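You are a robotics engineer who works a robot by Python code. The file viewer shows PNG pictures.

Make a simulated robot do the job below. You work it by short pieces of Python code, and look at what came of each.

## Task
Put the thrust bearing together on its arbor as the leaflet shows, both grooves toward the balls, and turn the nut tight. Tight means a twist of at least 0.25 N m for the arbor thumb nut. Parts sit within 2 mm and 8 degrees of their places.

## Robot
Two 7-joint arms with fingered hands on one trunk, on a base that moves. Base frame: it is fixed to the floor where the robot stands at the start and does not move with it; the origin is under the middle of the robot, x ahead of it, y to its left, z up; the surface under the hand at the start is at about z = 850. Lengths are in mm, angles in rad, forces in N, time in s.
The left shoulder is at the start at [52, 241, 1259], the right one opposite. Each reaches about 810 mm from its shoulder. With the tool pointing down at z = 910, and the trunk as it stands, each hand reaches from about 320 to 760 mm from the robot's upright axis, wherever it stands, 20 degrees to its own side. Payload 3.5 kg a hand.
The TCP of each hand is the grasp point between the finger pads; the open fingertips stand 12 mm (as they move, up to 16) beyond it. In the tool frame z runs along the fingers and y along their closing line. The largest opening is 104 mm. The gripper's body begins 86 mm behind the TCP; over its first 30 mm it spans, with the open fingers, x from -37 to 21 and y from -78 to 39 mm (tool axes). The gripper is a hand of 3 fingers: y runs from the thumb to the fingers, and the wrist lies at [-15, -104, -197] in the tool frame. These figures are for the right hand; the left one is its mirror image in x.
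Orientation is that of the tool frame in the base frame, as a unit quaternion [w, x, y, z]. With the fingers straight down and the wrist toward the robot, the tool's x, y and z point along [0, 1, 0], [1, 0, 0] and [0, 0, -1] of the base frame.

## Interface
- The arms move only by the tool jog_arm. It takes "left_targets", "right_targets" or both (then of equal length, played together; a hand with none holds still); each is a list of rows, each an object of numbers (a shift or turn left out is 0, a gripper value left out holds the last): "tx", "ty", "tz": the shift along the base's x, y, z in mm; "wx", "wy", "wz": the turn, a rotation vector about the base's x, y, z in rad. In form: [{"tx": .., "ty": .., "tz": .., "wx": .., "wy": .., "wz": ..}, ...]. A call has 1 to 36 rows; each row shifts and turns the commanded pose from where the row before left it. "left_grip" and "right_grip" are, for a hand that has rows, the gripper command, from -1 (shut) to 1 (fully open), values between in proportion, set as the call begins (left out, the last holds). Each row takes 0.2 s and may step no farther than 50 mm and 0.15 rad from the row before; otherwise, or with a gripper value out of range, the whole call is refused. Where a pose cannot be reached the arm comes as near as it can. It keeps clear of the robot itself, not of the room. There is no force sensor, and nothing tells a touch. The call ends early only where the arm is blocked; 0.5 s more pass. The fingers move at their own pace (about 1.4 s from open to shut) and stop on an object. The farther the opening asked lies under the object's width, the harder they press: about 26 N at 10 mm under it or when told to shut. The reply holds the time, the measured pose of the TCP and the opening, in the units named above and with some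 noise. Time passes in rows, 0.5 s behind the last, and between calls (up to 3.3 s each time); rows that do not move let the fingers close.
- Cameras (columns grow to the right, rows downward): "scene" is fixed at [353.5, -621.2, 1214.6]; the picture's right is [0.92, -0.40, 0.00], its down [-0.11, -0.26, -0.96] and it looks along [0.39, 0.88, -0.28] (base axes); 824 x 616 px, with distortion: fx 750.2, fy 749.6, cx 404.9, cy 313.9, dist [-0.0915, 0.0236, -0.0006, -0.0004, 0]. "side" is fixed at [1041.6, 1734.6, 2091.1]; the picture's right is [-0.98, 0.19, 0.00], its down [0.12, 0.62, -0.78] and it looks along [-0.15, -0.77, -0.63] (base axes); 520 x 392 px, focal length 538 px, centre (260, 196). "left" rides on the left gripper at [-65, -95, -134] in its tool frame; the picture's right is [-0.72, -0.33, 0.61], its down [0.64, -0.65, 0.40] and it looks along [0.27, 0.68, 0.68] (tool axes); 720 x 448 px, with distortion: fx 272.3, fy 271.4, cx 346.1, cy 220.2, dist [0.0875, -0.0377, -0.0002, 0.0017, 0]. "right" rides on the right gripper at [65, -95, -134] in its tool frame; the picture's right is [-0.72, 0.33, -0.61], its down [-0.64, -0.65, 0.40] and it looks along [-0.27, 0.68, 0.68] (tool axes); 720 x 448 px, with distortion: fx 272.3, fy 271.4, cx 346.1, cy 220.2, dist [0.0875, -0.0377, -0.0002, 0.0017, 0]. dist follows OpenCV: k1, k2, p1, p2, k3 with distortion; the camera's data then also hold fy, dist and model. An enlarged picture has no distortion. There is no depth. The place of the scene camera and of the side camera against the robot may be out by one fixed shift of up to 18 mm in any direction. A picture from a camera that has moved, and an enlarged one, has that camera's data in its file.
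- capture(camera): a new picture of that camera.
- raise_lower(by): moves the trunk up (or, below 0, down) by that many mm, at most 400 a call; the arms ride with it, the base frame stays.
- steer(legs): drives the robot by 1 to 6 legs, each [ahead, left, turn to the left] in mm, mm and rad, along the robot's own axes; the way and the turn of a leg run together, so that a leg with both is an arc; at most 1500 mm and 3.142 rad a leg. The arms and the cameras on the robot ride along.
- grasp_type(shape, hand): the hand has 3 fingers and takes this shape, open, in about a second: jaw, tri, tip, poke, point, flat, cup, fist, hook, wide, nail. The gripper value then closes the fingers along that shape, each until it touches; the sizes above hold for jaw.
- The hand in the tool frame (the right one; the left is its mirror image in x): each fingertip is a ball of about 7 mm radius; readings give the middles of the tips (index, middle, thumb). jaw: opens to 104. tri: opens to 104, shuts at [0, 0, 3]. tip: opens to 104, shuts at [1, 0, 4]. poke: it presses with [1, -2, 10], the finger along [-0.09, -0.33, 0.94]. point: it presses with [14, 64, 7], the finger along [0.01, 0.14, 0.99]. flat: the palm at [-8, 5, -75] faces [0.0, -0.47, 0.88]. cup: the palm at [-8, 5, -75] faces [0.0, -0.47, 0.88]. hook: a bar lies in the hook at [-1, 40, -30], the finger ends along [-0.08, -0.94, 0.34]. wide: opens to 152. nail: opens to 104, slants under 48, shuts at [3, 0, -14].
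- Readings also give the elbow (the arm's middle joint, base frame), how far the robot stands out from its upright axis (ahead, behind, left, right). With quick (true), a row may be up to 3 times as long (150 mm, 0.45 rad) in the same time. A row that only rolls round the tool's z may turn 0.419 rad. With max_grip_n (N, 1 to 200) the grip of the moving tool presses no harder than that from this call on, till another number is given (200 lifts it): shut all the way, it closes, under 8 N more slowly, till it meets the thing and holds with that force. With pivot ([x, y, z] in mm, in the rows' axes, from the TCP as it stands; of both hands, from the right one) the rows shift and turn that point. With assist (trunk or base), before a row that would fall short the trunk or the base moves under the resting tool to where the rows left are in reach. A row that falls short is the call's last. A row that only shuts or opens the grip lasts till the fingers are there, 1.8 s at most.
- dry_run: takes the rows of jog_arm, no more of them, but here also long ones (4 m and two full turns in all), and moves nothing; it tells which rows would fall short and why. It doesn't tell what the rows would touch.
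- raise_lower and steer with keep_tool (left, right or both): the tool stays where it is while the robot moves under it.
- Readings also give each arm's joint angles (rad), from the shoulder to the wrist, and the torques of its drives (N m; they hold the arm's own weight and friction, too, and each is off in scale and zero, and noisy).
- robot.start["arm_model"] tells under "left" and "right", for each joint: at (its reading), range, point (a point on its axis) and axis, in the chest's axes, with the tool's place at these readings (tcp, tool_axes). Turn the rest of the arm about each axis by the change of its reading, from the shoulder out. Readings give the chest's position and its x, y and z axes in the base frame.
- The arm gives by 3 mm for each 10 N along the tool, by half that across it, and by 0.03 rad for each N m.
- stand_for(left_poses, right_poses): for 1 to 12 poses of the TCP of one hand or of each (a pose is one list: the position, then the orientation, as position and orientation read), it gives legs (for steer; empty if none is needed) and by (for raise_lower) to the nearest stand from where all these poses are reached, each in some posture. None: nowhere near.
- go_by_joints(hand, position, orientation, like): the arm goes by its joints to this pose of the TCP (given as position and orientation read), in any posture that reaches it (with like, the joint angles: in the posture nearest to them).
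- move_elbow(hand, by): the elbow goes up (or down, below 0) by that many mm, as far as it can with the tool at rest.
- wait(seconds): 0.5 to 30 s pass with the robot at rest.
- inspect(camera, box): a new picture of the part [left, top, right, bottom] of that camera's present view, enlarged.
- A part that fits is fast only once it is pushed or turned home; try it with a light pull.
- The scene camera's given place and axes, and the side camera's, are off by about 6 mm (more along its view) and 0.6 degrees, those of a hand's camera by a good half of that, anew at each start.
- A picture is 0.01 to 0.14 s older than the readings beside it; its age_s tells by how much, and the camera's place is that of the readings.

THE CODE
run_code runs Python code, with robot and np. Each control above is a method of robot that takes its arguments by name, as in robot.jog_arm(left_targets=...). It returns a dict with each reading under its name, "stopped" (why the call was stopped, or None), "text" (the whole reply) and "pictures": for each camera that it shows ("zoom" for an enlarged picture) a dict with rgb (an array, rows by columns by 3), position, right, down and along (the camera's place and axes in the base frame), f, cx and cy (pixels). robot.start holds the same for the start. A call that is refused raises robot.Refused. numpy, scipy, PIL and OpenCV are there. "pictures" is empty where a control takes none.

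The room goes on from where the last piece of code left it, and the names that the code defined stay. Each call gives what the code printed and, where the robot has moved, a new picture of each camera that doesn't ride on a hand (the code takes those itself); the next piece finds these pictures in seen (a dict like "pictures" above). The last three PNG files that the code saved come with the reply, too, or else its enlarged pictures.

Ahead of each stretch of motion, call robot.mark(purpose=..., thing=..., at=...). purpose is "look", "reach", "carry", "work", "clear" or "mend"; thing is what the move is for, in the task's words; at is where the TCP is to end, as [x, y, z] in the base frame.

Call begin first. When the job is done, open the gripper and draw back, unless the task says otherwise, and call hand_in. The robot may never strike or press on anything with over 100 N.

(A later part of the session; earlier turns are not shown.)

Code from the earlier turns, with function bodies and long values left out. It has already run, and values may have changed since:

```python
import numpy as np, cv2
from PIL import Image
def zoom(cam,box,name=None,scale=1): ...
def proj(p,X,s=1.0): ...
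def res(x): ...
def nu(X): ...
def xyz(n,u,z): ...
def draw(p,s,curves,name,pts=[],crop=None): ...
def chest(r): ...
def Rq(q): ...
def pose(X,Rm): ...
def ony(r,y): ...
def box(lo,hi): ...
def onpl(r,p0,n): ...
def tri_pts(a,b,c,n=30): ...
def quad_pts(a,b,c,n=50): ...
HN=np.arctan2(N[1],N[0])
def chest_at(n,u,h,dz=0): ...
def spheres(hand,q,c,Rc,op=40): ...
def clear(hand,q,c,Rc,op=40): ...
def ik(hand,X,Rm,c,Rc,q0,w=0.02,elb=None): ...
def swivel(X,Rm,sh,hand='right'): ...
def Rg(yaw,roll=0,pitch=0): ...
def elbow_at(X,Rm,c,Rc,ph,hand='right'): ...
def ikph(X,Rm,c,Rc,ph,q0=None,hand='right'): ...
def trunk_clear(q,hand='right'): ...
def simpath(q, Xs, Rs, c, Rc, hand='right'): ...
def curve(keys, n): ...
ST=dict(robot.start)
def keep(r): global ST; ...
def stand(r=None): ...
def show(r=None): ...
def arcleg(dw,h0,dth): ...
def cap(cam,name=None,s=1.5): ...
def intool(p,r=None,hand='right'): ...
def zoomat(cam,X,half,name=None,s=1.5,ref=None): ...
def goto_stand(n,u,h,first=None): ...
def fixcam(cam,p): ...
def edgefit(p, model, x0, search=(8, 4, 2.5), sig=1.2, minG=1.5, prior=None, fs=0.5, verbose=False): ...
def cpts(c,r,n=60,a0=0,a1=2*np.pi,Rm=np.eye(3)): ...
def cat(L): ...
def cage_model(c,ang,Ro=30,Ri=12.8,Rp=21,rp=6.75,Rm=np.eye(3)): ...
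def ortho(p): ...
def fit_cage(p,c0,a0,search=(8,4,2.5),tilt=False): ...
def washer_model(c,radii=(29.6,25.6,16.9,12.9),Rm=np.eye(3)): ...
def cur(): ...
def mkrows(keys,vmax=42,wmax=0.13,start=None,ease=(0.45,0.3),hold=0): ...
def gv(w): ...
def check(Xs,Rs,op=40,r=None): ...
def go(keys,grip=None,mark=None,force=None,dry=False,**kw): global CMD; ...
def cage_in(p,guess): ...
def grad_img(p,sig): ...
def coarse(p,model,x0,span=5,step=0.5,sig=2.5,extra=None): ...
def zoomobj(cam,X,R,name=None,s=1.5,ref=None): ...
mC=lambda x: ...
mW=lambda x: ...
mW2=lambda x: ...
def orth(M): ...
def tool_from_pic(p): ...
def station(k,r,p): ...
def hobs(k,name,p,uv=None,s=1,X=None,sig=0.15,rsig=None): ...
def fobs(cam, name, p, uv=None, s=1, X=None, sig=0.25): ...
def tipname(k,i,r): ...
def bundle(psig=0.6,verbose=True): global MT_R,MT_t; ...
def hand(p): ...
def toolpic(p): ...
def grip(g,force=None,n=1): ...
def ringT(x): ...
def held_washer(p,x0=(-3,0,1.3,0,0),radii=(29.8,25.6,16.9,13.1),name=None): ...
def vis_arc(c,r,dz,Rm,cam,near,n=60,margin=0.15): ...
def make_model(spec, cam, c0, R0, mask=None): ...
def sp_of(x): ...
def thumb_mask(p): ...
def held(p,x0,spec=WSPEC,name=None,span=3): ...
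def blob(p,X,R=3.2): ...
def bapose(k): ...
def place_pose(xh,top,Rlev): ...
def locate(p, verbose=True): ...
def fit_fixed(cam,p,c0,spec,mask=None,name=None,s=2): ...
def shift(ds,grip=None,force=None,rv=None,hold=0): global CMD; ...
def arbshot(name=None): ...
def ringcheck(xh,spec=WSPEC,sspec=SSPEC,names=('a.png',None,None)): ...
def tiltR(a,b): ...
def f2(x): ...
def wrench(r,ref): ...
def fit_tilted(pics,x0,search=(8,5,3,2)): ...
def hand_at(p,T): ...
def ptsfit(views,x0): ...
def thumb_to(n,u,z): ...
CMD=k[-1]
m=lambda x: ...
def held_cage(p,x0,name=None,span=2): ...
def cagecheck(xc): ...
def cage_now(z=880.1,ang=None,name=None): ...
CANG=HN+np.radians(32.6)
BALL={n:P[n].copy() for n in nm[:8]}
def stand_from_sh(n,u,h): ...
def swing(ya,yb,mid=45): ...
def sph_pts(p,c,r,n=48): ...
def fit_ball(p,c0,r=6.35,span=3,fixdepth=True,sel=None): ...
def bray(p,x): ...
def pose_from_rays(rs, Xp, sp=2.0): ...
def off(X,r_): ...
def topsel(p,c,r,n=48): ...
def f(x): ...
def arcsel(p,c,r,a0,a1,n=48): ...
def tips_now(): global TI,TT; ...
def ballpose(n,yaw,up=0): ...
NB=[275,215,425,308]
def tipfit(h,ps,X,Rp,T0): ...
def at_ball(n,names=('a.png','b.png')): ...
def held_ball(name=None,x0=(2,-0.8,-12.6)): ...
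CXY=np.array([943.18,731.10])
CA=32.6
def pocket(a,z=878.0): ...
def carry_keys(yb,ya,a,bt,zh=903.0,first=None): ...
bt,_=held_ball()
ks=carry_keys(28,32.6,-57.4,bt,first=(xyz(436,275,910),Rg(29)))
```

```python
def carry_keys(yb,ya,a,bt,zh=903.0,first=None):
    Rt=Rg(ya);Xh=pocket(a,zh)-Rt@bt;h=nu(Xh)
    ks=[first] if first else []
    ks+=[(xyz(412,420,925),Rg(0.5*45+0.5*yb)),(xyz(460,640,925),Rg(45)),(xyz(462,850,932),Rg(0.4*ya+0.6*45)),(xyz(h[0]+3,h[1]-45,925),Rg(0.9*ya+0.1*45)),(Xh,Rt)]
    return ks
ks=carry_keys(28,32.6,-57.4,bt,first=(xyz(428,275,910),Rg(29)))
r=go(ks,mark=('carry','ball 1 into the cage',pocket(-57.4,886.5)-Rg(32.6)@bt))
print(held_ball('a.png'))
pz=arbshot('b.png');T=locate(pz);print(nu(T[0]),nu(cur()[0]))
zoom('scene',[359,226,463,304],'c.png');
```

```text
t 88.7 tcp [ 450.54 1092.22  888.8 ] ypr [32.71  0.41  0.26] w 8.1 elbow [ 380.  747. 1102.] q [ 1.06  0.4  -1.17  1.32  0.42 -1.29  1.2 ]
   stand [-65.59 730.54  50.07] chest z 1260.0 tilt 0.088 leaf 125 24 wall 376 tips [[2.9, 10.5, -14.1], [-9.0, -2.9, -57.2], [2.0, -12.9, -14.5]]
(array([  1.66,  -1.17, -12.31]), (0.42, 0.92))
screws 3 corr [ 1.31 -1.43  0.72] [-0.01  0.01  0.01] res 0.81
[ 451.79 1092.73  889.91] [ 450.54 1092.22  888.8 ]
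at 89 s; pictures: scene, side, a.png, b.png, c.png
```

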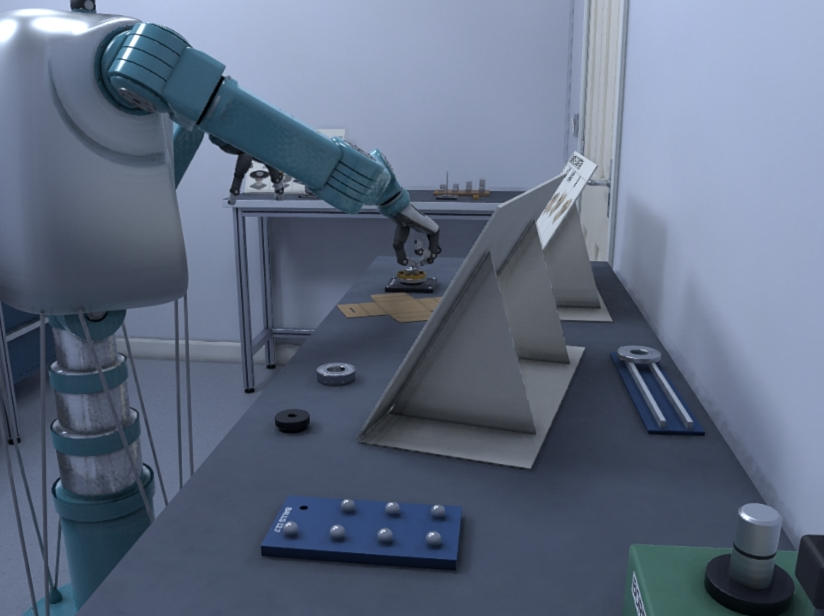

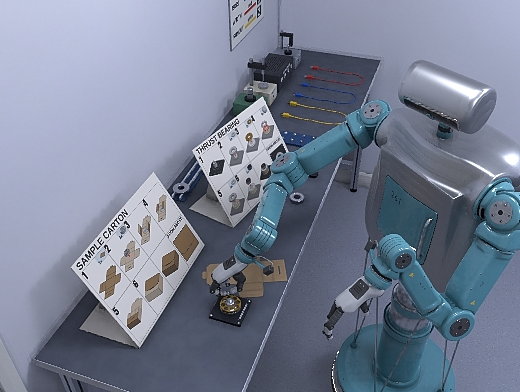

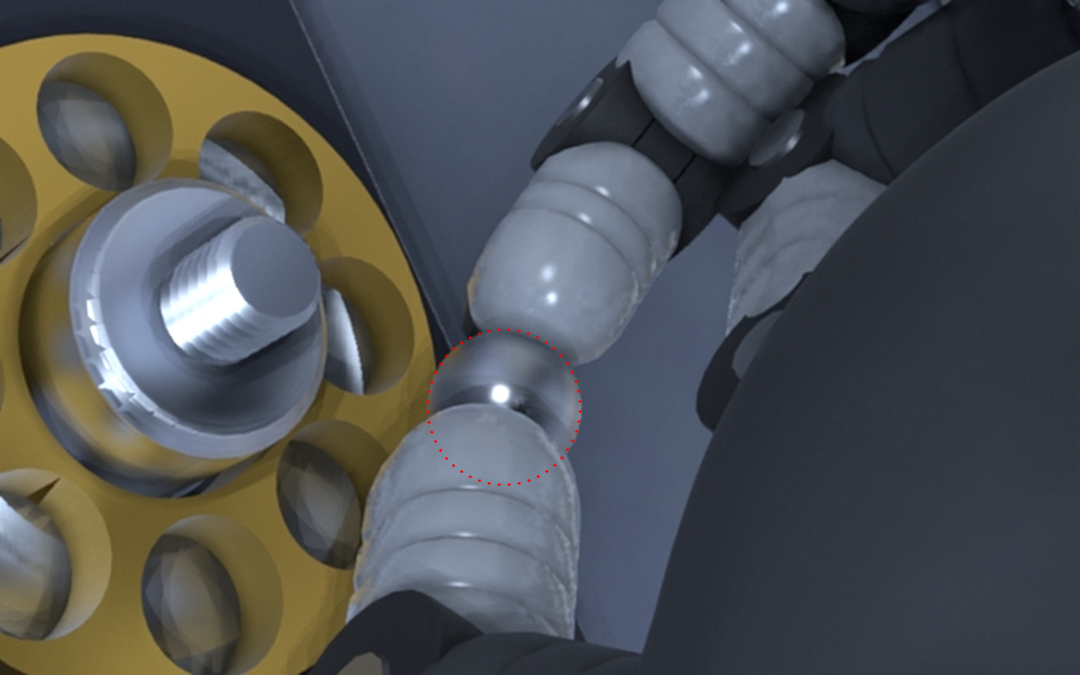

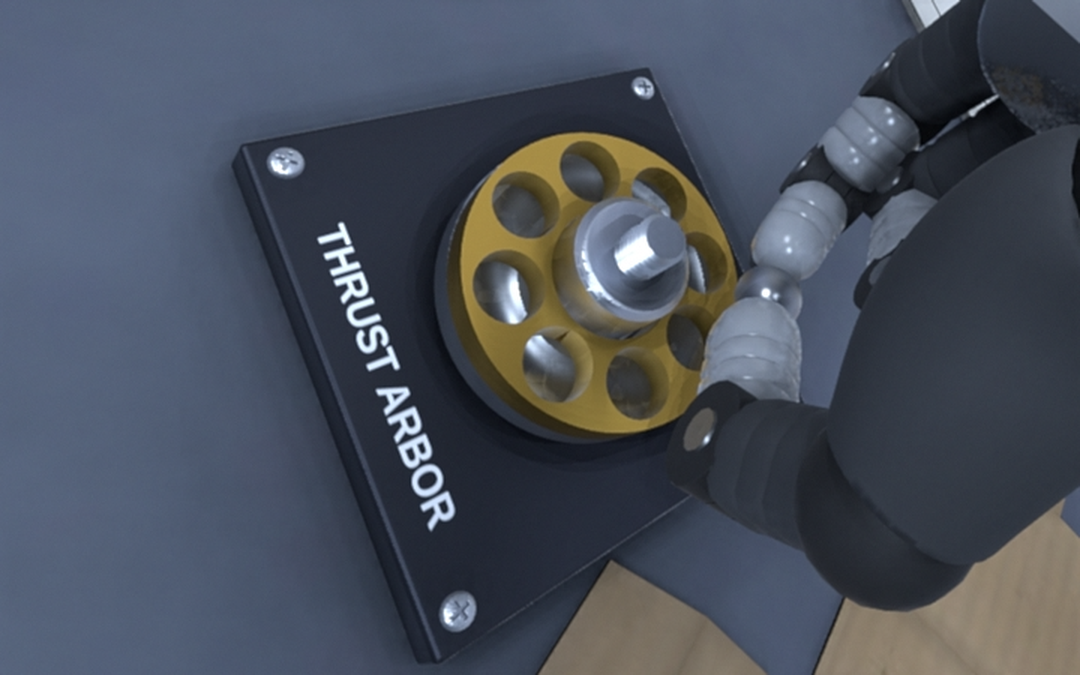

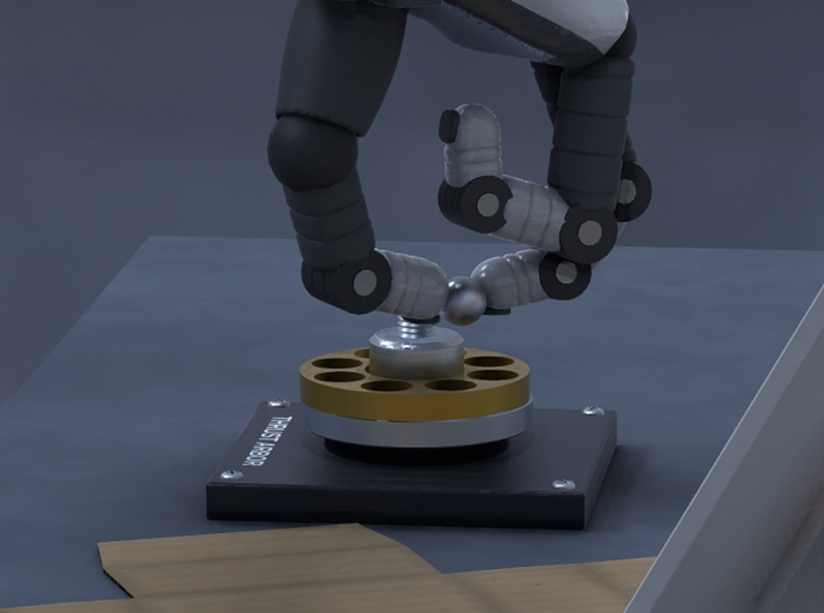

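```python
def ball_over(a,names=(None,None)):
    xb,qq=held_ball(names[0],x0=BH)
    pz=arbshot();T=locate(pz);B=T[0]+T[1]@xb
    sc=zoom('scene',[359,226,463,304]);ps=fixcam('scene',sc)
    xs,qs=fit_ball(ps,B,r=6.25,span=2)
    if names[1]: draw(ps,1.3,[proj(ps,sph_pts(ps,xs,6.25)[0],1.3),proj(ps,cpts(pocket(a,880.1),6.6),1.3)] if False else [proj(ps,sph_pts(ps,xs,6.25)[0],1.3)],names[1])
    print('in tool',xb,qq,'ball-pocket (n,u,z) hand',nu(B)-nu(pocket(a,0)),'scene',nu(xs)-nu(pocket(a,0)),qs)
    return B,xs,xb,T
BH=(1.9,-1.0,-12.4)
B,xs,xb,T=ball_over(-57.4,(None,'a.png'))
```

```text
screws 3 corr [ 1.3  -1.43  0.74] [-0.01  0.01  0.01] res 0.74
in tool [  1.56  -1.01 -12.08] (0.43, 0.92) ball-pocket (n,u,z) hand [  2.2    0.78 902.01] scene [  4.03   1.44 901.97] (0.46, 0.58)
at 89 s; pictures: a.png
```

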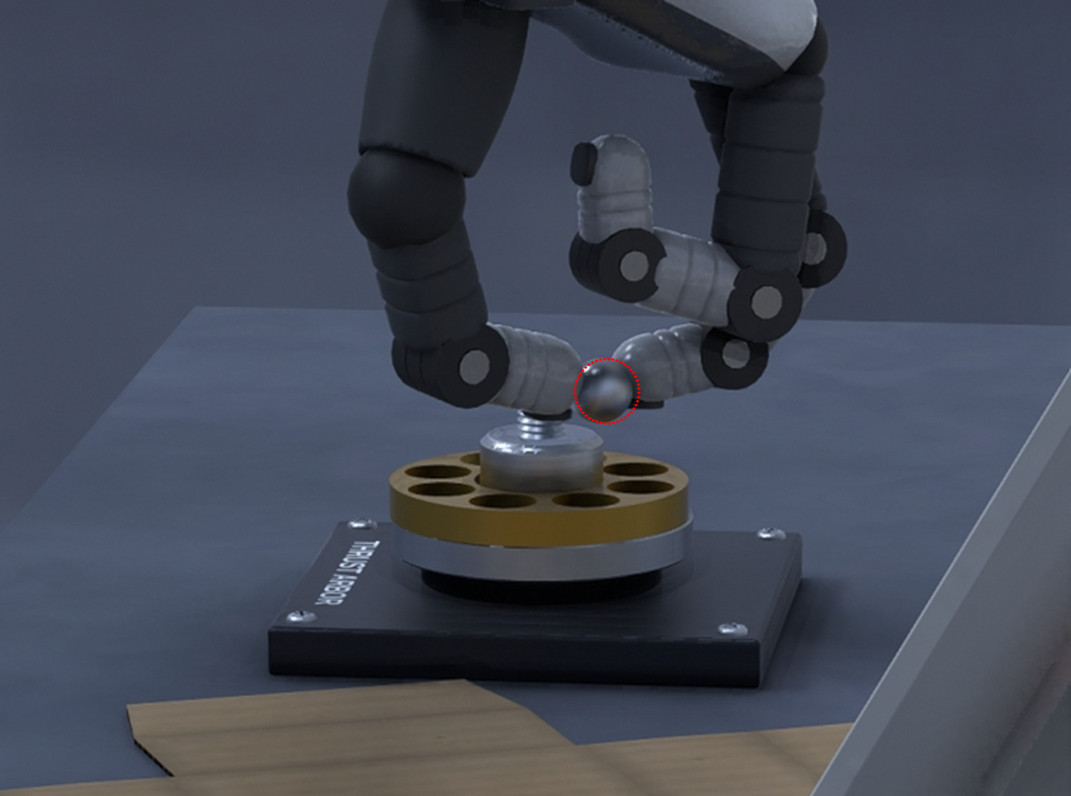

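```python
def lower(d,fr=(0.4,0.35,0.25),lat=(0.65,0.35,0)):
    d=np.array(d,float);return shift([np.r_[d[:2]*l,d[2]*f] for f,l in zip(fr,lat)])
ref=ST
r=lower(xyz(-2.7,-0.8,-15.0))
print(wrench(r,ref))
B,xs,xb,T=ball_over(-57.4,('b.png','a.png'))
```

```text
t 89.6 tcp [ 448.8  1090.84  875.7 ] ypr [32.71  0.19  0.31] w 7.6 elbow [ 378.  745. 1102.] q [ 1.04  0.4  -1.18  1.31  0.4  -1.27  1.21]
   stand [-65.59 730.54  50.07] chest z 1260.0 tilt 0.088 leaf 121 24 wall 378 tips [[2.9, 10.5, -14.1], [-9.3, -4.0, -55.0], [2.0, -13.9, -15.9]]
(array([ 0.03, -0.08, -0.04]), array([ 0.02, -0.06,  0.02,  0.03,  0.03,  0.02,  0.  ]))
screws 4 corr [ 1.38 -0.34  0.69] [-0.01  0.01 -0.  ] res 0.71
in tool [  1.28  -1.48 -12.16] (0.41, 0.96) ball-pocket (n,u,z) hand [  0.16  -2.28 888.27] scene [  2.79  -2.36 887.79] (0.5, 0.58)
at 90 s; pictures: scene, side, b.png, a.png
```

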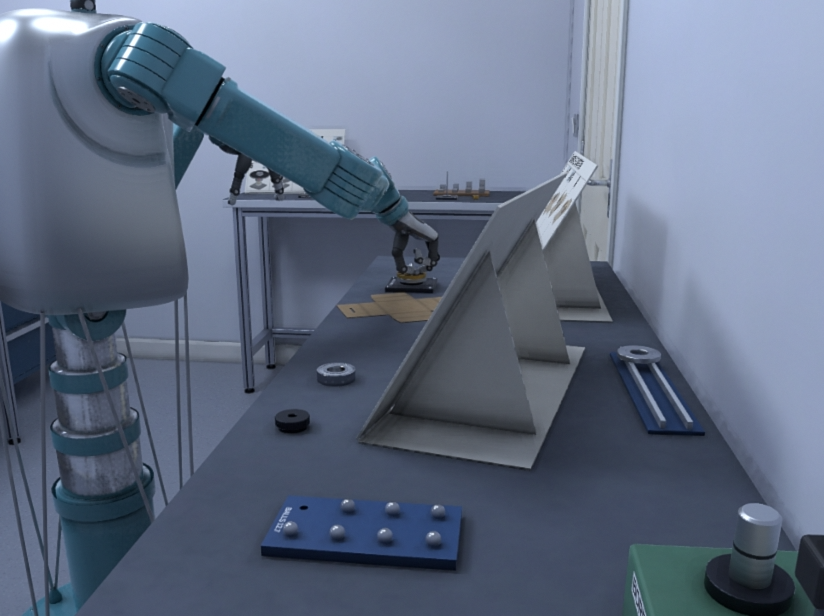

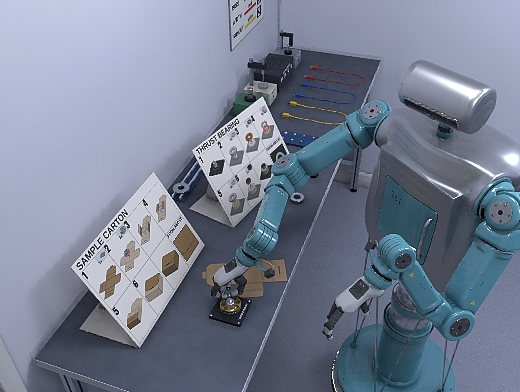

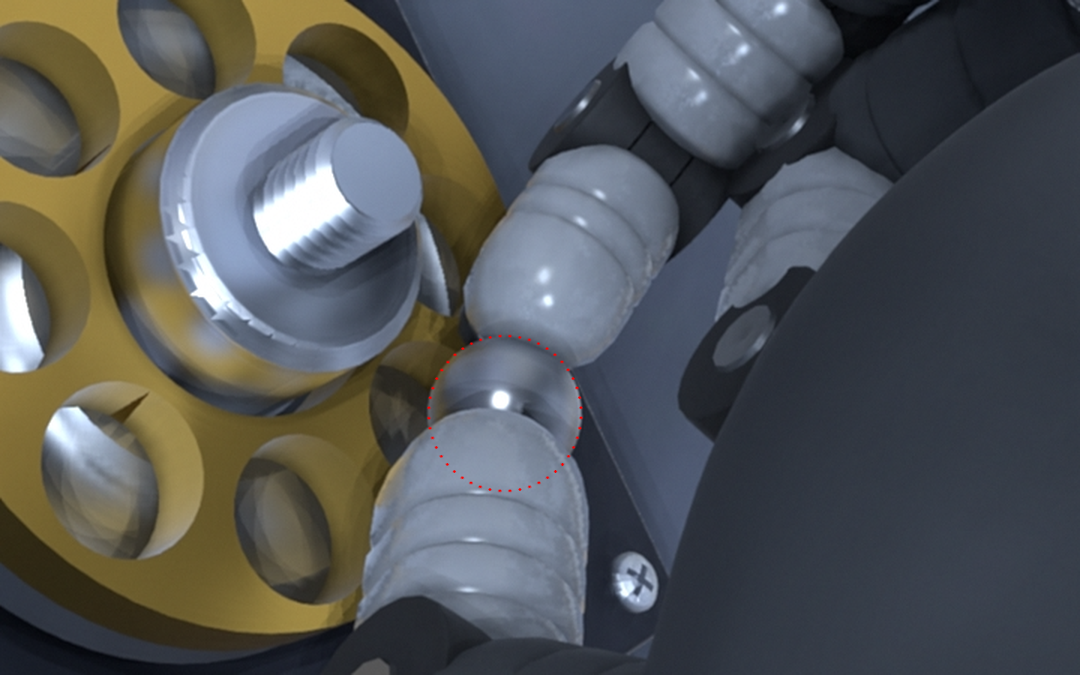

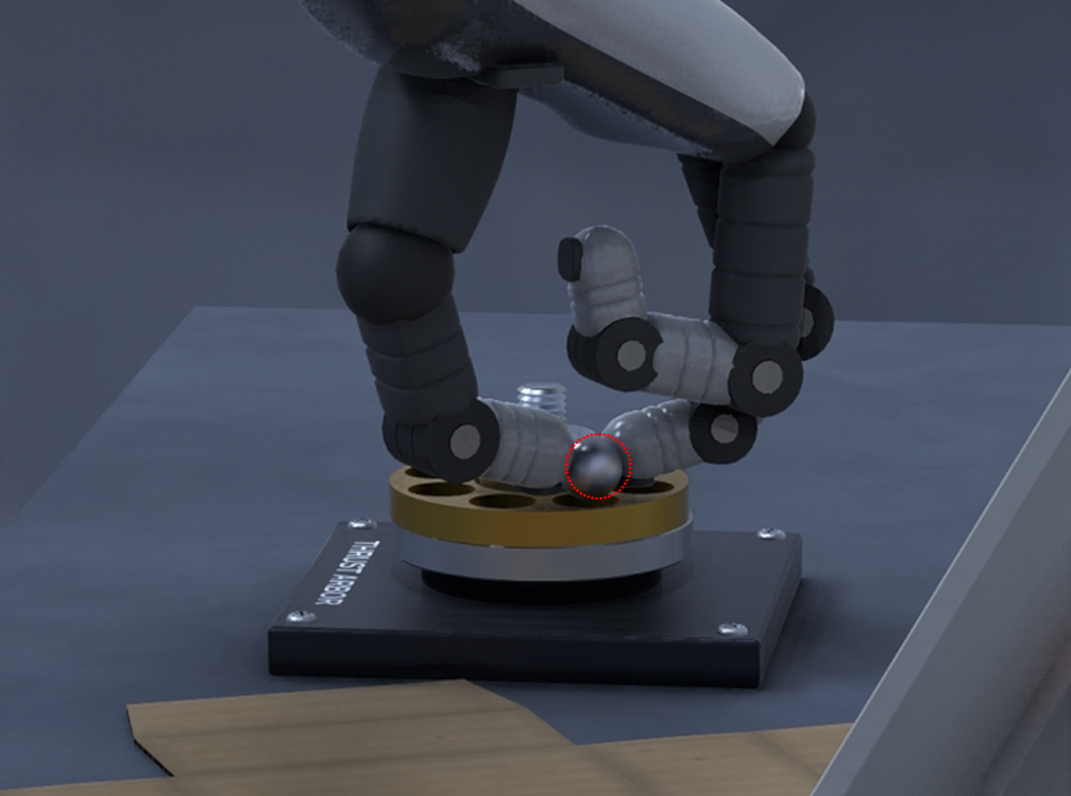

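```python
sc=zoom('scene',[359,226,463,304]);ps=fixcam('scene',sc)
uv=proj(ps,B[None])[0]
im=sc['rgb'].astype(float);cr=im[int(uv[1])-60:int(uv[1])+60,int(uv[0])-80:int(uv[0])+80]
cr=np.clip((cr/255)**0.7*300,0,255).astype(np.uint8);s=7
im2=np.array(Image.fromarray(cr).resize((160*s,120*s),Image.BICUBIC))
o=np.array([int(uv[0])-80,int(uv[1])-60])
th=np.linspace(0,2*np.pi,40)
pk=pocket(-57.4,880.1)+6.6*np.c_[np.cos(th),np.sin(th),0*th]
for c,col in ((proj(ps,sph_pts(ps,B,6.3)[0]),(255,0,0)),(proj(ps,pk),(0,255,0))):
    for q in (c-o+0.5)*s-0.5: cv2.circle(im2,(int(q[0]),int(q[1])),2,col,-1)
Image.fromarray(im2).save('a.png')
```

```text
at 90 s; pictures: a.png
```

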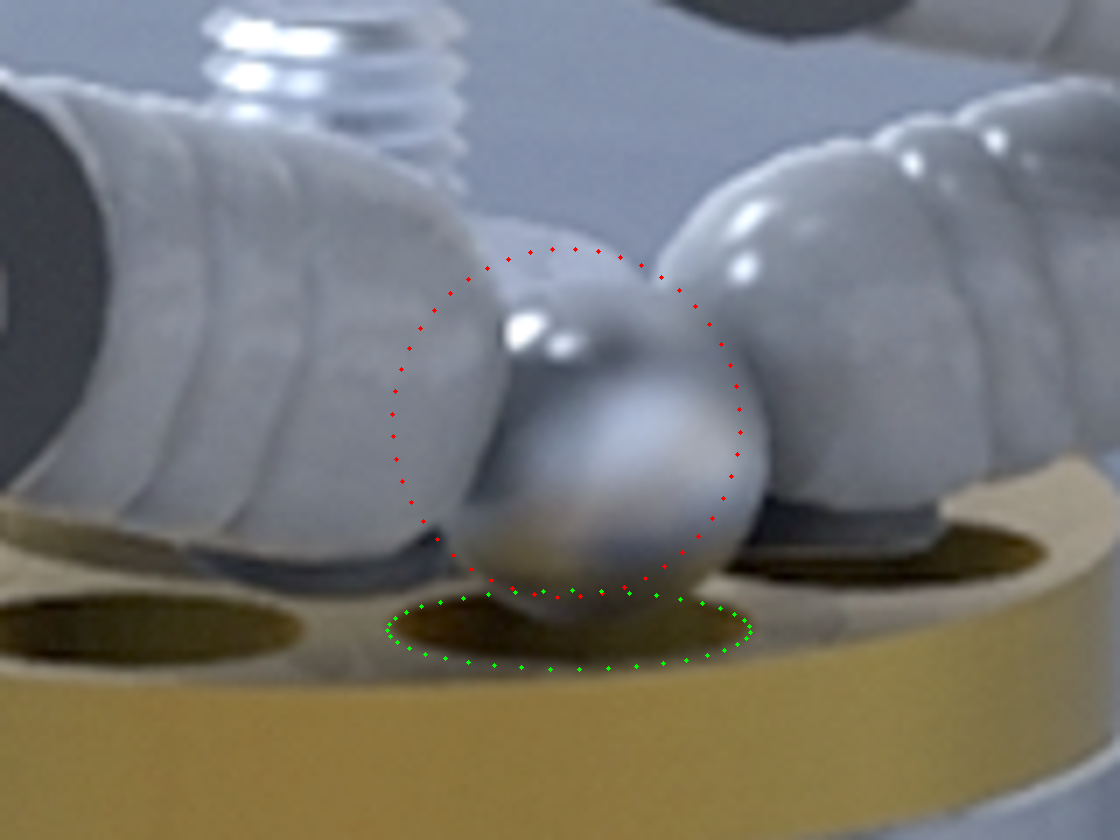

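```python
ref=ST
r=shift([xyz(-1.2,2.2,-0.6),xyz(0,0,-1.0)])
print(wrench(r,ref)[1])
BH=(0.8,-0.7,-11.1)
B,xs,xb,T=ball_over(-57.4)
e=B-pocket(-57.4)
if np.hypot(*e[:2])<2.0:
    grip(gv(20))
zoom('right',NB,'a.png',1.3);zoom('scene',[359,226,463,304],'b.png');
```

```text
t 90.3 tcp [ 448.02 1092.94  875.1 ] ypr [32.71  0.19  0.31] w 7.6 elbow [ 376.  745. 1104.] q [ 1.04  0.39 -1.18  1.3   0.4  -1.26  1.21]
   stand [-65.59 730.54  50.07] chest z 1260.0 tilt 0.088 leaf 121 24 wall 378 tips [[2.9, 10.5, -14.1], [-9.3, -4.0, -55.0], [2.0, -13.9, -15.9]]
[-0.02 -0.84 -0.13 -0.44  0.04 -0.05 -0.06]
screws 4 corr [ 2.09 -0.16 -0.1 ] [-0.02  0.01 -0.03] res 4.19
in tool [  0.62  -0.36 -10.86] (0.33, 0.88) ball-pocket (n,u,z) hand [  0.64  -0.13 885.92] scene [  0.54  -2.41 885.44] (0.48, 0.58)
t 91.6 tcp [ 447.75 1093.01  875.1 ] ypr [32.71  0.19  0.31] w 19.8 elbow [ 376.  745. 1104.] q [ 1.04  0.39 -1.18  1.3   0.4  -1.26  1.21]
   stand [-65.59 730.54  50.07] chest z 1260.0 tilt 0.088 leaf 121 24 wall 378 tips [[1.7, 16.3, -12.7], [-9.9, -3.4, -48.6], [1.9, -17.8, -14.4]]
at 92 s; pictures: scene, side, a.png, b.png
```

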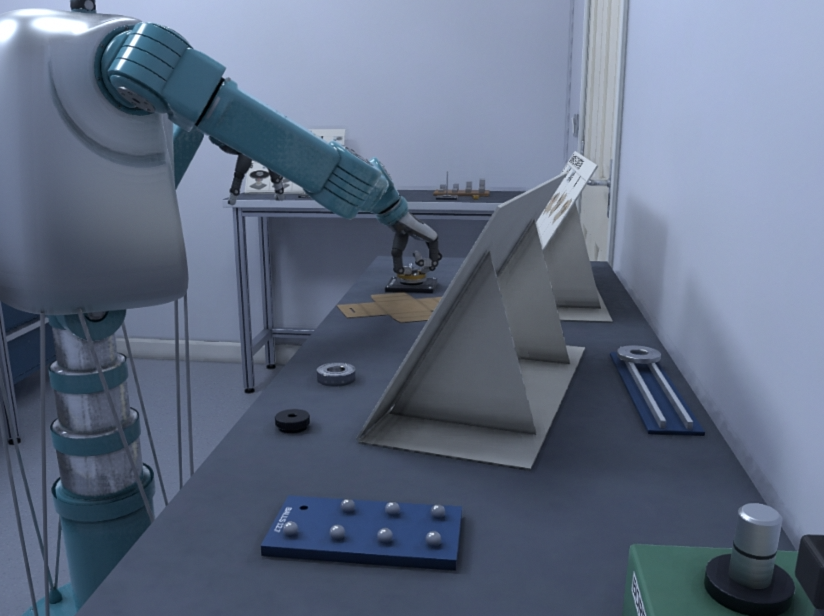

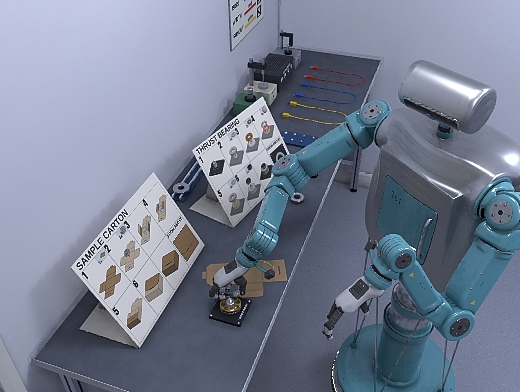

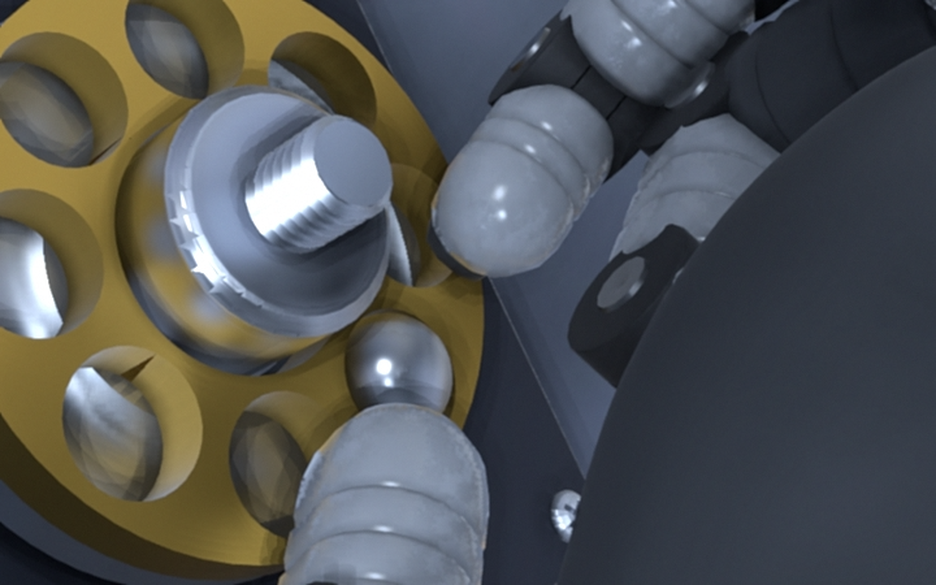

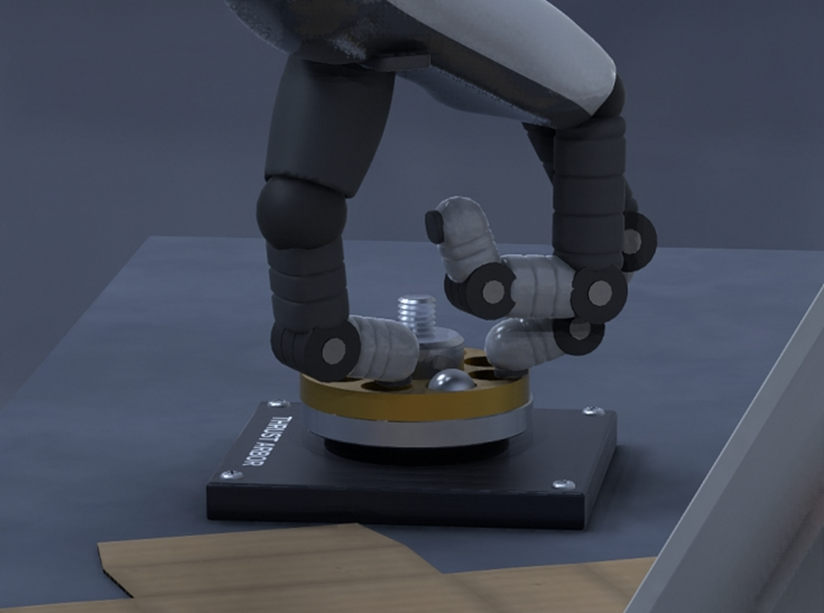

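```python
print([j['range'] for j in robot.start['arm_model']['right']['joints']] if 'joints' in robot.start['arm_model']['right'] else robot.start['arm_model']['right'].keys())
def reach_keys(ya,yb,nb,mid=None,up=14.5,zl=915):
    X0,R0=CMD;h=nu(X0);Xb,Rb=ballpose(nb,yb,up);b=nu(Xb)
    pts=[(h[0],h[1],h[2]+22),(h[0]+3,h[1]-35,925),(462,850,932),(460,640,925),(412,420,925),(0.45*412+0.55*b[0],b[1]+55,905)]
    if mid is None: ys=[ya,ya,ya+(yb-ya)*0.25,ya+(yb-ya)*0.5,ya+(yb-ya)*0.75,ya+(yb-ya)*0.95]
    else: ys=[ya,ya,0.4*ya+0.6*mid,mid,0.55*mid+0.45*yb,0.1*mid+0.9*yb]
    return [(xyz(*p),Rg(y)) for p,y in zip(pts,ys)]+[(Xb,Rb)]
def simq(ks,start=None):
    rows,Xs,Rs=mkrows(ks,start=start);c,Rc=chest(ST);o=simpath(np.array(ST['right_joint angles']),Xs,Rs,c,Rc)
    Q=np.array([a[0] for a in o]);print(len(rows),'err',round(max(a[1] for a in o),1),'leaf',round(min(a[2] for a in o)),'qmin',Q.min(0),'qmax',Q.max(0),'travel',np.abs(np.diff(Q,axis=0)).sum().round(1),'end',Q[-1])
for yb,mid in ((-27,None),(-27,45),(-27,30),(27,None),(27,45)):
    ks=reach_keys(32.6,yb,'B1',mid);print(yb,mid);simq(ks,CMD);print('  ',robot.dry_run(right_targets=mkrows(ks,start=CMD)[0])['text'].split('\n')[0])
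```

```text
dict_keys(['at', 'range', 'point', 'axis', 'slides', 'tcp', 'tool_axes'])
-27 None
24 err 0.0 leaf 35 qmin [ 0.54  0.39 -2.44  1.29 -0.71 -1.55  1.21] qmax [ 1.51  2.4  -1.05  2.49  0.48  0.06  2.84] travel 12.3 end [ 1.51  2.36 -2.44  1.29 -0.71  0.06  2.79]
   every row is in reach
-27 45
24 err 0.0 leaf 32 qmin [ 0.68  0.39 -2.47  1.29 -0.18 -1.42  1.21] qmax [ 1.48  2.57 -1.09  2.33  0.56  0.05  2.13] travel 10.9 end [ 1.48  2.34 -2.47  1.29 -0.    0.05  2.13]
   every row is in reach
-27 30
24 err 0.0 leaf 32 qmin [ 0.64  0.39 -2.46  1.29 -0.37 -1.45  1.21] qmax [ 1.49  2.53 -1.08  2.4   0.51  0.05  2.34] travel 11.3 end [ 1.49  2.34 -2.46  1.29 -0.23  0.05  2.34]
   every row is in reach
27 None
24 err 1.3 leaf 35 qmin [ 0.64  0.39 -2.54  0.2  -0.46 -1.45  1.21] qmax [ 2.17  2.57 -1.08  2.39  0.52  1.25  1.94] travel 15.0 end [ 2.17  2.2  -2.54  0.2  -0.4   1.25  1.35]
   every row is in reach
27 45
24 err 1.3 leaf 35 qmin [ 0.68  0.39 -2.57  0.2  -0.38 -1.42  1.21] qmax [ 2.17  2.52 -1.09  2.33  0.56  1.24  1.54] travel 13.6 end [ 2.17  2.19 -2.57  0.2  -0.38  1.24  1.34]
   every row is in reach
at 92 s; pictures: scene, side
```

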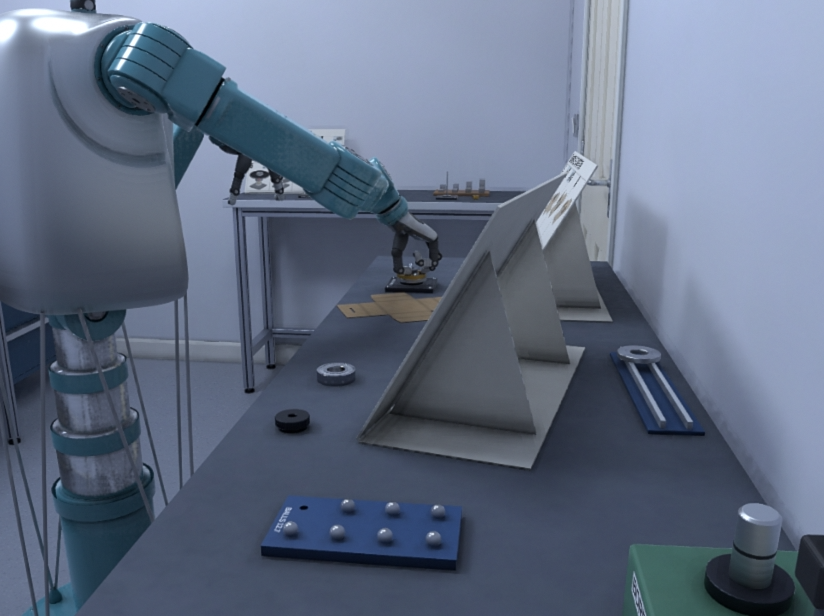

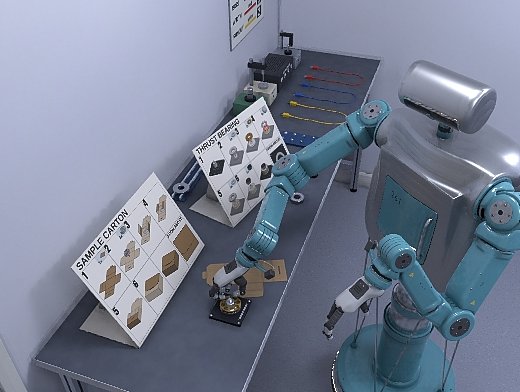

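```python
ks=reach_keys(32.6,-27,'B1',40)
r=go(ks,start=CMD,mark=('reach','ball 2',ballpose('B1',-27)[0]))
T,b,ti,tt=at_ball('B1')
print(cage_now(name='c.png'))
```

```text
t 96.8 tcp [445.25 171.46 868.1 ] ypr [-26.97   0.57  -0.06] w 19.9 elbow [ 200.  317. 1274.] q [ 1.46  2.34 -2.46  1.31 -0.02  0.04  2.15]
   stand [-65.59 730.54  50.07] chest z 1258.4 tilt 0.089 leaf 139 27 wall 381 tips [[1.7, 16.3, -12.7], [-9.5, -3.6, -47.4], [1.9, -17.8, -14.4]]
ball in tool [1.22 1.19 2.21] index [  2.37  16.11 -14.24] thumb [  1.78 -17.45 -15.49] corr [ 1.56 -0.46 -0.16] res 4.6 (0.21, 1.0) ((0.44, 0.76), (0.37, 0.88), (0.58, 0.75))
(array([943.19, 731.1 ,   0.03]), (0.27, 0.89))
at 97 s; pictures: scene, side, a.png, b.png, c.png
```

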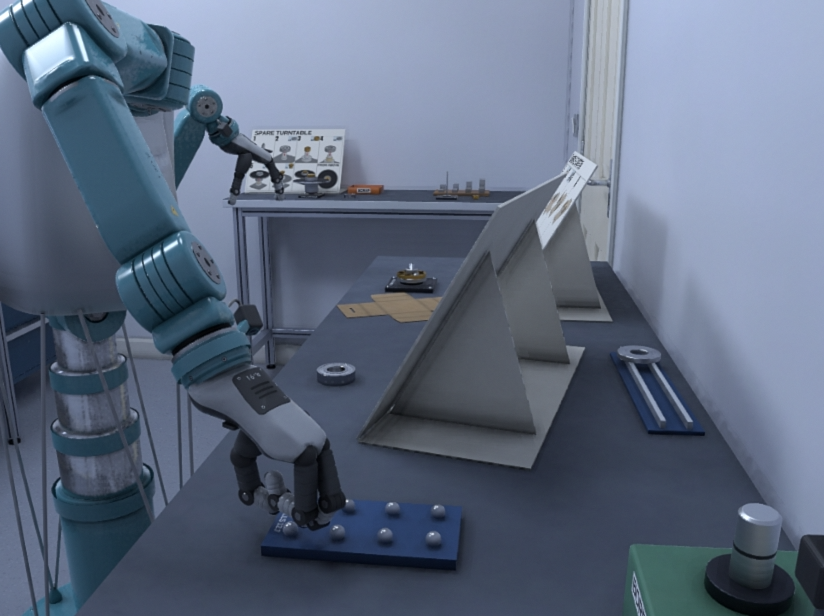

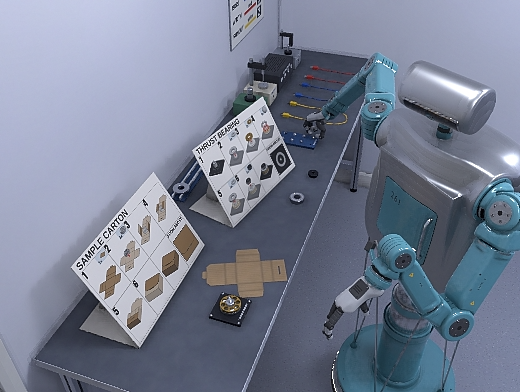

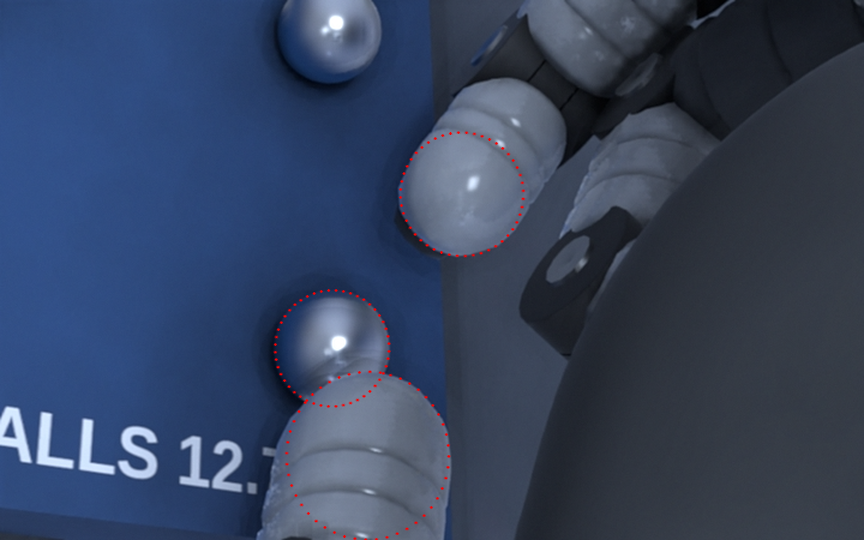

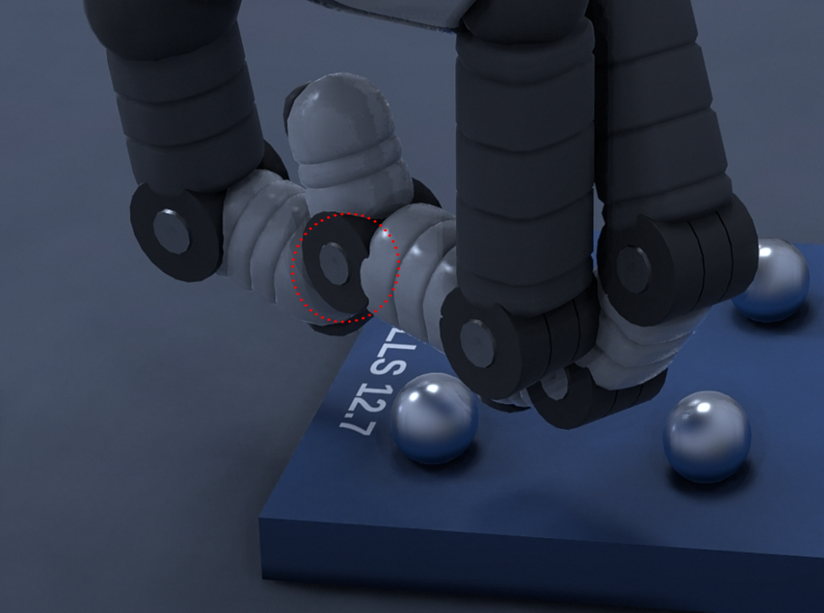

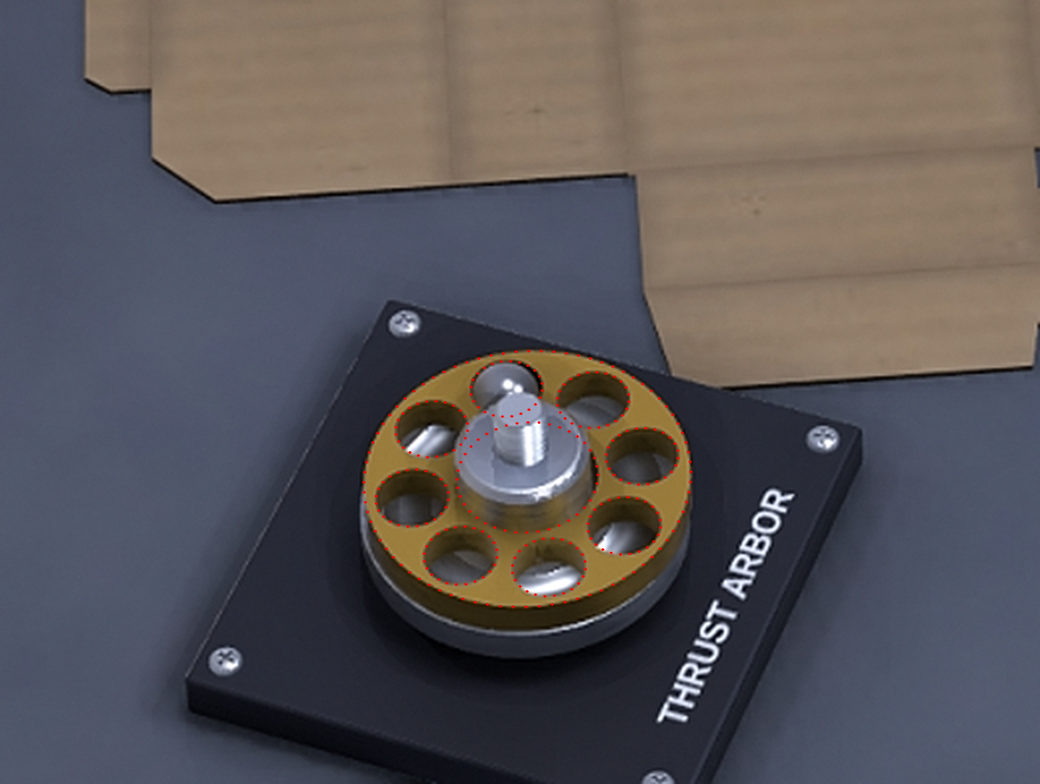

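```python
LEFT=['B1','A2','B2','A3','B3','A4','B4']
def tray_loc(n,name='a.png',Rr=62):
    r=cap('right');pz=zoomobj('right',BALL[n]+xyz(20,15,0),Rr,None,ref=r);h=hand(pz);Xp,Rp=tool_from_pic(pz)
    pn=zoom('right',NB);hn=hand(pn);Xn,Rn=tool_from_pic(pn)
    xb,qq=fit_ball(hn,BALL[n],r=6.25,span=3.2,sel=arcsel(hn,BALL[n],6.25,160,10));o,d=bray(hn,xb)
    dt=Rn.T@d  # ray in tool
    T0=pose_from_rays([(BALL[n],(Xp+Rp@MT_t,Rp@dt))],Xp,1.0);h0=hand_at(pz,(T0,Rp))
    rays=[(BALL[n],(Xp+Rp@MT_t,Rp@dt))];cur_=[];H,W=pz['rgb'].shape[:2]
    for k in BALL:
        if k==n: continue
        uv=proj(h0,BALL[k][None])[0]
        if not(25<uv[0]<W-25 and 25<uv[1]<H-25): continue
        if k in LEFT:
            x,q_=fit_ball(h0,BALL[k],r=6.25,span=1.6);Xk=BALL[k];c=sph_pts(h0,x,6.25)[0]
        else: continue
        print(k,q_,(x-Xk).round(2))
        if q_[1]>0.8 and q_[0]<0.45: rays.append((Xk,(Xp+Rp@MT_t,bray(h0,x)[1])));cur_.append(proj(h0,c,1.4))
    Tt=pose_from_rays(rays,Xp,1.5)
    res=[np.linalg.norm(off(Xk-(Tt-Xp),rr)).round(2) for Xk,rr in rays]
    b=Rp.T@(BALL[n]-Tt);print('rays',len(rays),'res',res,'corr',Tt-Xp,'tcp',nu(Tt),'ball in tool',b,qq)
    if name: draw(h0,1.4,cur_,name)
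    return (Tt,Rp),b
T,b=tray_loc('B1')
```

```text
A2 (0.43, 0.79) [-1.69  0.71  0.29]
B2 (0.4, 0.62) [-1.35 -2.37  0.43]
B3 (0.39, 0.67) [ 0.46 -1.   -0.45]
rays 1 res [np.float64(0.01)] corr [ 1.45 -0.19  0.13] tcp [446.53 171.45 867.66] ball in tool [1.18 1.47 2.5 ] (0.22, 1.0)
at 97 s; pictures: a.png
```

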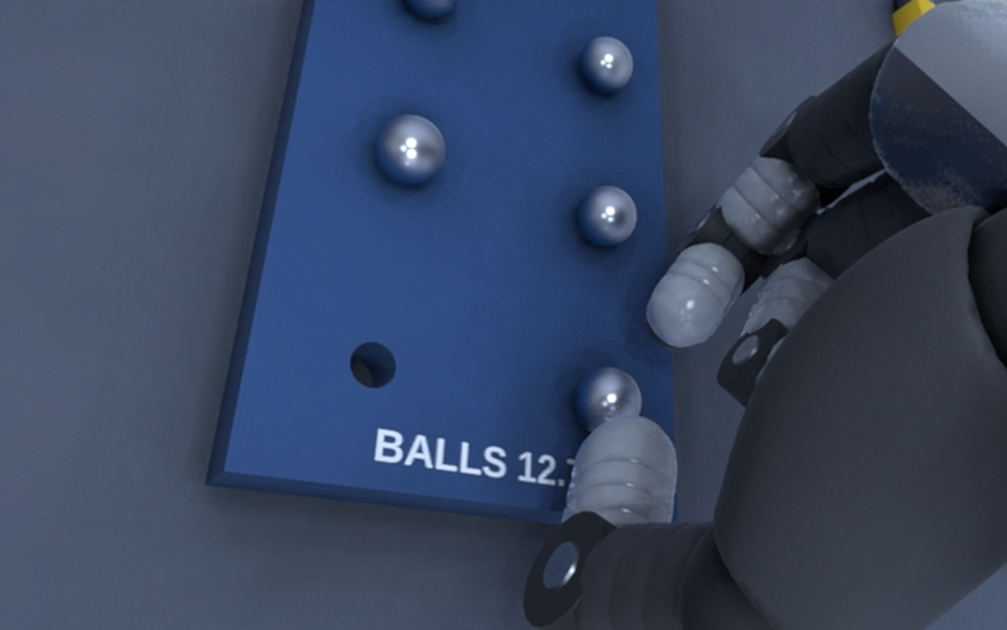

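```python
r=cap('right');pz=zoomobj('right',BALL['B1']+xyz(30,20,0),48,None,ref=r);h0=hand_at(pz,T)
th=np.linspace(0,2*np.pi,30)
circ3=lambda c,r_,n=30:np.array(c)+r_*np.c_[np.cos(np.linspace(0,2*np.pi,n,endpoint=False)),np.sin(np.linspace(0,2*np.pi,n,endpoint=False)),np.zeros(n)]
draw(h0,1.8,[proj(h0,sph_pts(h0,BALL[k],6.25)[0],1.8) for k in LEFT]+[proj(h0,circ3(np.r_[BALL['A1'][:2],860.05],3.6),1.8)],'a.png')
print({k:nu(v).round(2) for k,v in BALL.items()})
```

```text
{'A1': array([448.19, 215.89, 865.26]), 'A2': array([488.18, 215.93, 865.26]), 'A3': array([528.09, 216.07, 865.24]), 'A4': array([568.02, 216.27, 865.25]), 'B1': array([448.36, 171.84, 865.15]), 'B2': array([488.24, 172.1 , 865.21]), 'B3': array([528.21, 172.26, 865.25]), 'B4': array([568.29, 172.38, 865.26])}
at 97 s; pictures: a.png
```

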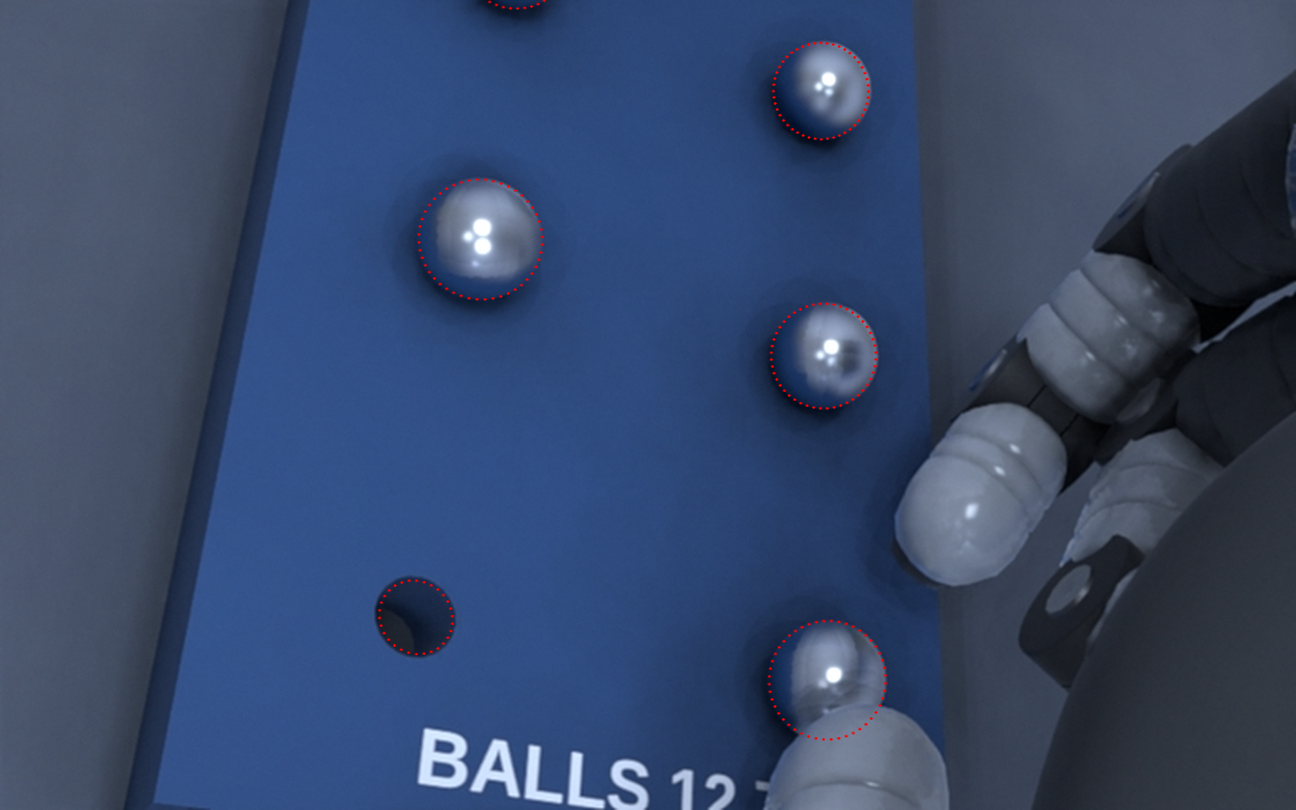

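```python
def tray_loc(n,name='a.png'):
    r=cap('right');ctr=0.5*BALL[n]+0.5*xyz(np.clip(nu(BALL[n])[0],488,528),205,865)
    pz=zoomobj('right',ctr,52,None,ref=r);Xp,Rp=tool_from_pic(pz)
    pn=zoom('right',NB);hn=hand(pn);Xn,Rn=tool_from_pic(pn)
    xb,qq=fit_ball(hn,BALL[n],r=6.25,span=3.2,sel=arcsel(hn,BALL[n],6.25,160,10));dt=Rn.T@bray(hn,xb)[1]
    ray0=(Xp+Rp@MT_t,Rp@dt);T0=pose_from_rays([(BALL[n],ray0)],Xp,1.0);h0=hand_at(pz,(T0,Rp));H,W=pz['rgb'].shape[:2]
    Ps=[];Ts=[]
    for k in BALL:
        if k in LEFT: a,t=sph_pts(h0,BALL[k],6.25)
        else: a,t=cpts(np.r_[BALL[k][:2],860.05],DR,36)
        uv=proj(h0,a);ok=(uv[:,0]>6)&(uv[:,0]<W-6)&(uv[:,1]>6)&(uv[:,1]<H-6)
        if k==n: ok&=arcsel(h0,BALL[k],6.25,160,10)
        else:
            tl=Rp.T@(BALL[k]-T0)
            if tl[0]<6+0.0*abs(tl[1]): ok&=False
        Ps.append(a[ok]);Ts.append(t[ok])
    Ps=np.vstack(Ps);Ts=np.vstack(Ts)
    m=lambda x:(Ps-x,Ts)
    x,q_,E=edgefit(h0,m,np.zeros(3),search=(2.5,2,1.5),minG=0.6,sig=1.0,prior=lambda y:np.r_[y*0.6,off(BALL[n]-(T0+y-Xp),ray0)*12])
    Tt=T0+x;b=Rp.T@(BALL[n]-Tt);print('fit',q_,len(Ps),'depth corr',x,'corr',Tt-Xp,'tcp',nu(Tt),'ball in tool',b,qq)
    if name: draw(h0,1.5,[proj(h0,Ps-x,1.5)],name)
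    return (Tt,Rp),b
DR=3.85
T,b=tray_loc('B1');T,b=tray_loc('B1',None)
```

```text
fit (0.36, 0.88) 195 depth corr [ 0.09 -0.38 -0.66] corr [ 1.52 -0.57 -0.53] tcp [446.78 171.17 867.  ] ball in tool [1.31 1.11 1.84] (0.23, 1.0)
fit (0.37, 0.88) 195 depth corr [ 0.1  -0.38 -0.66] corr [ 1.53 -0.57 -0.53] tcp [446.79 171.17 867.  ] ball in tool [1.31 1.11 1.84] (0.21, 1.0)
at 97 s; pictures: a.png
```

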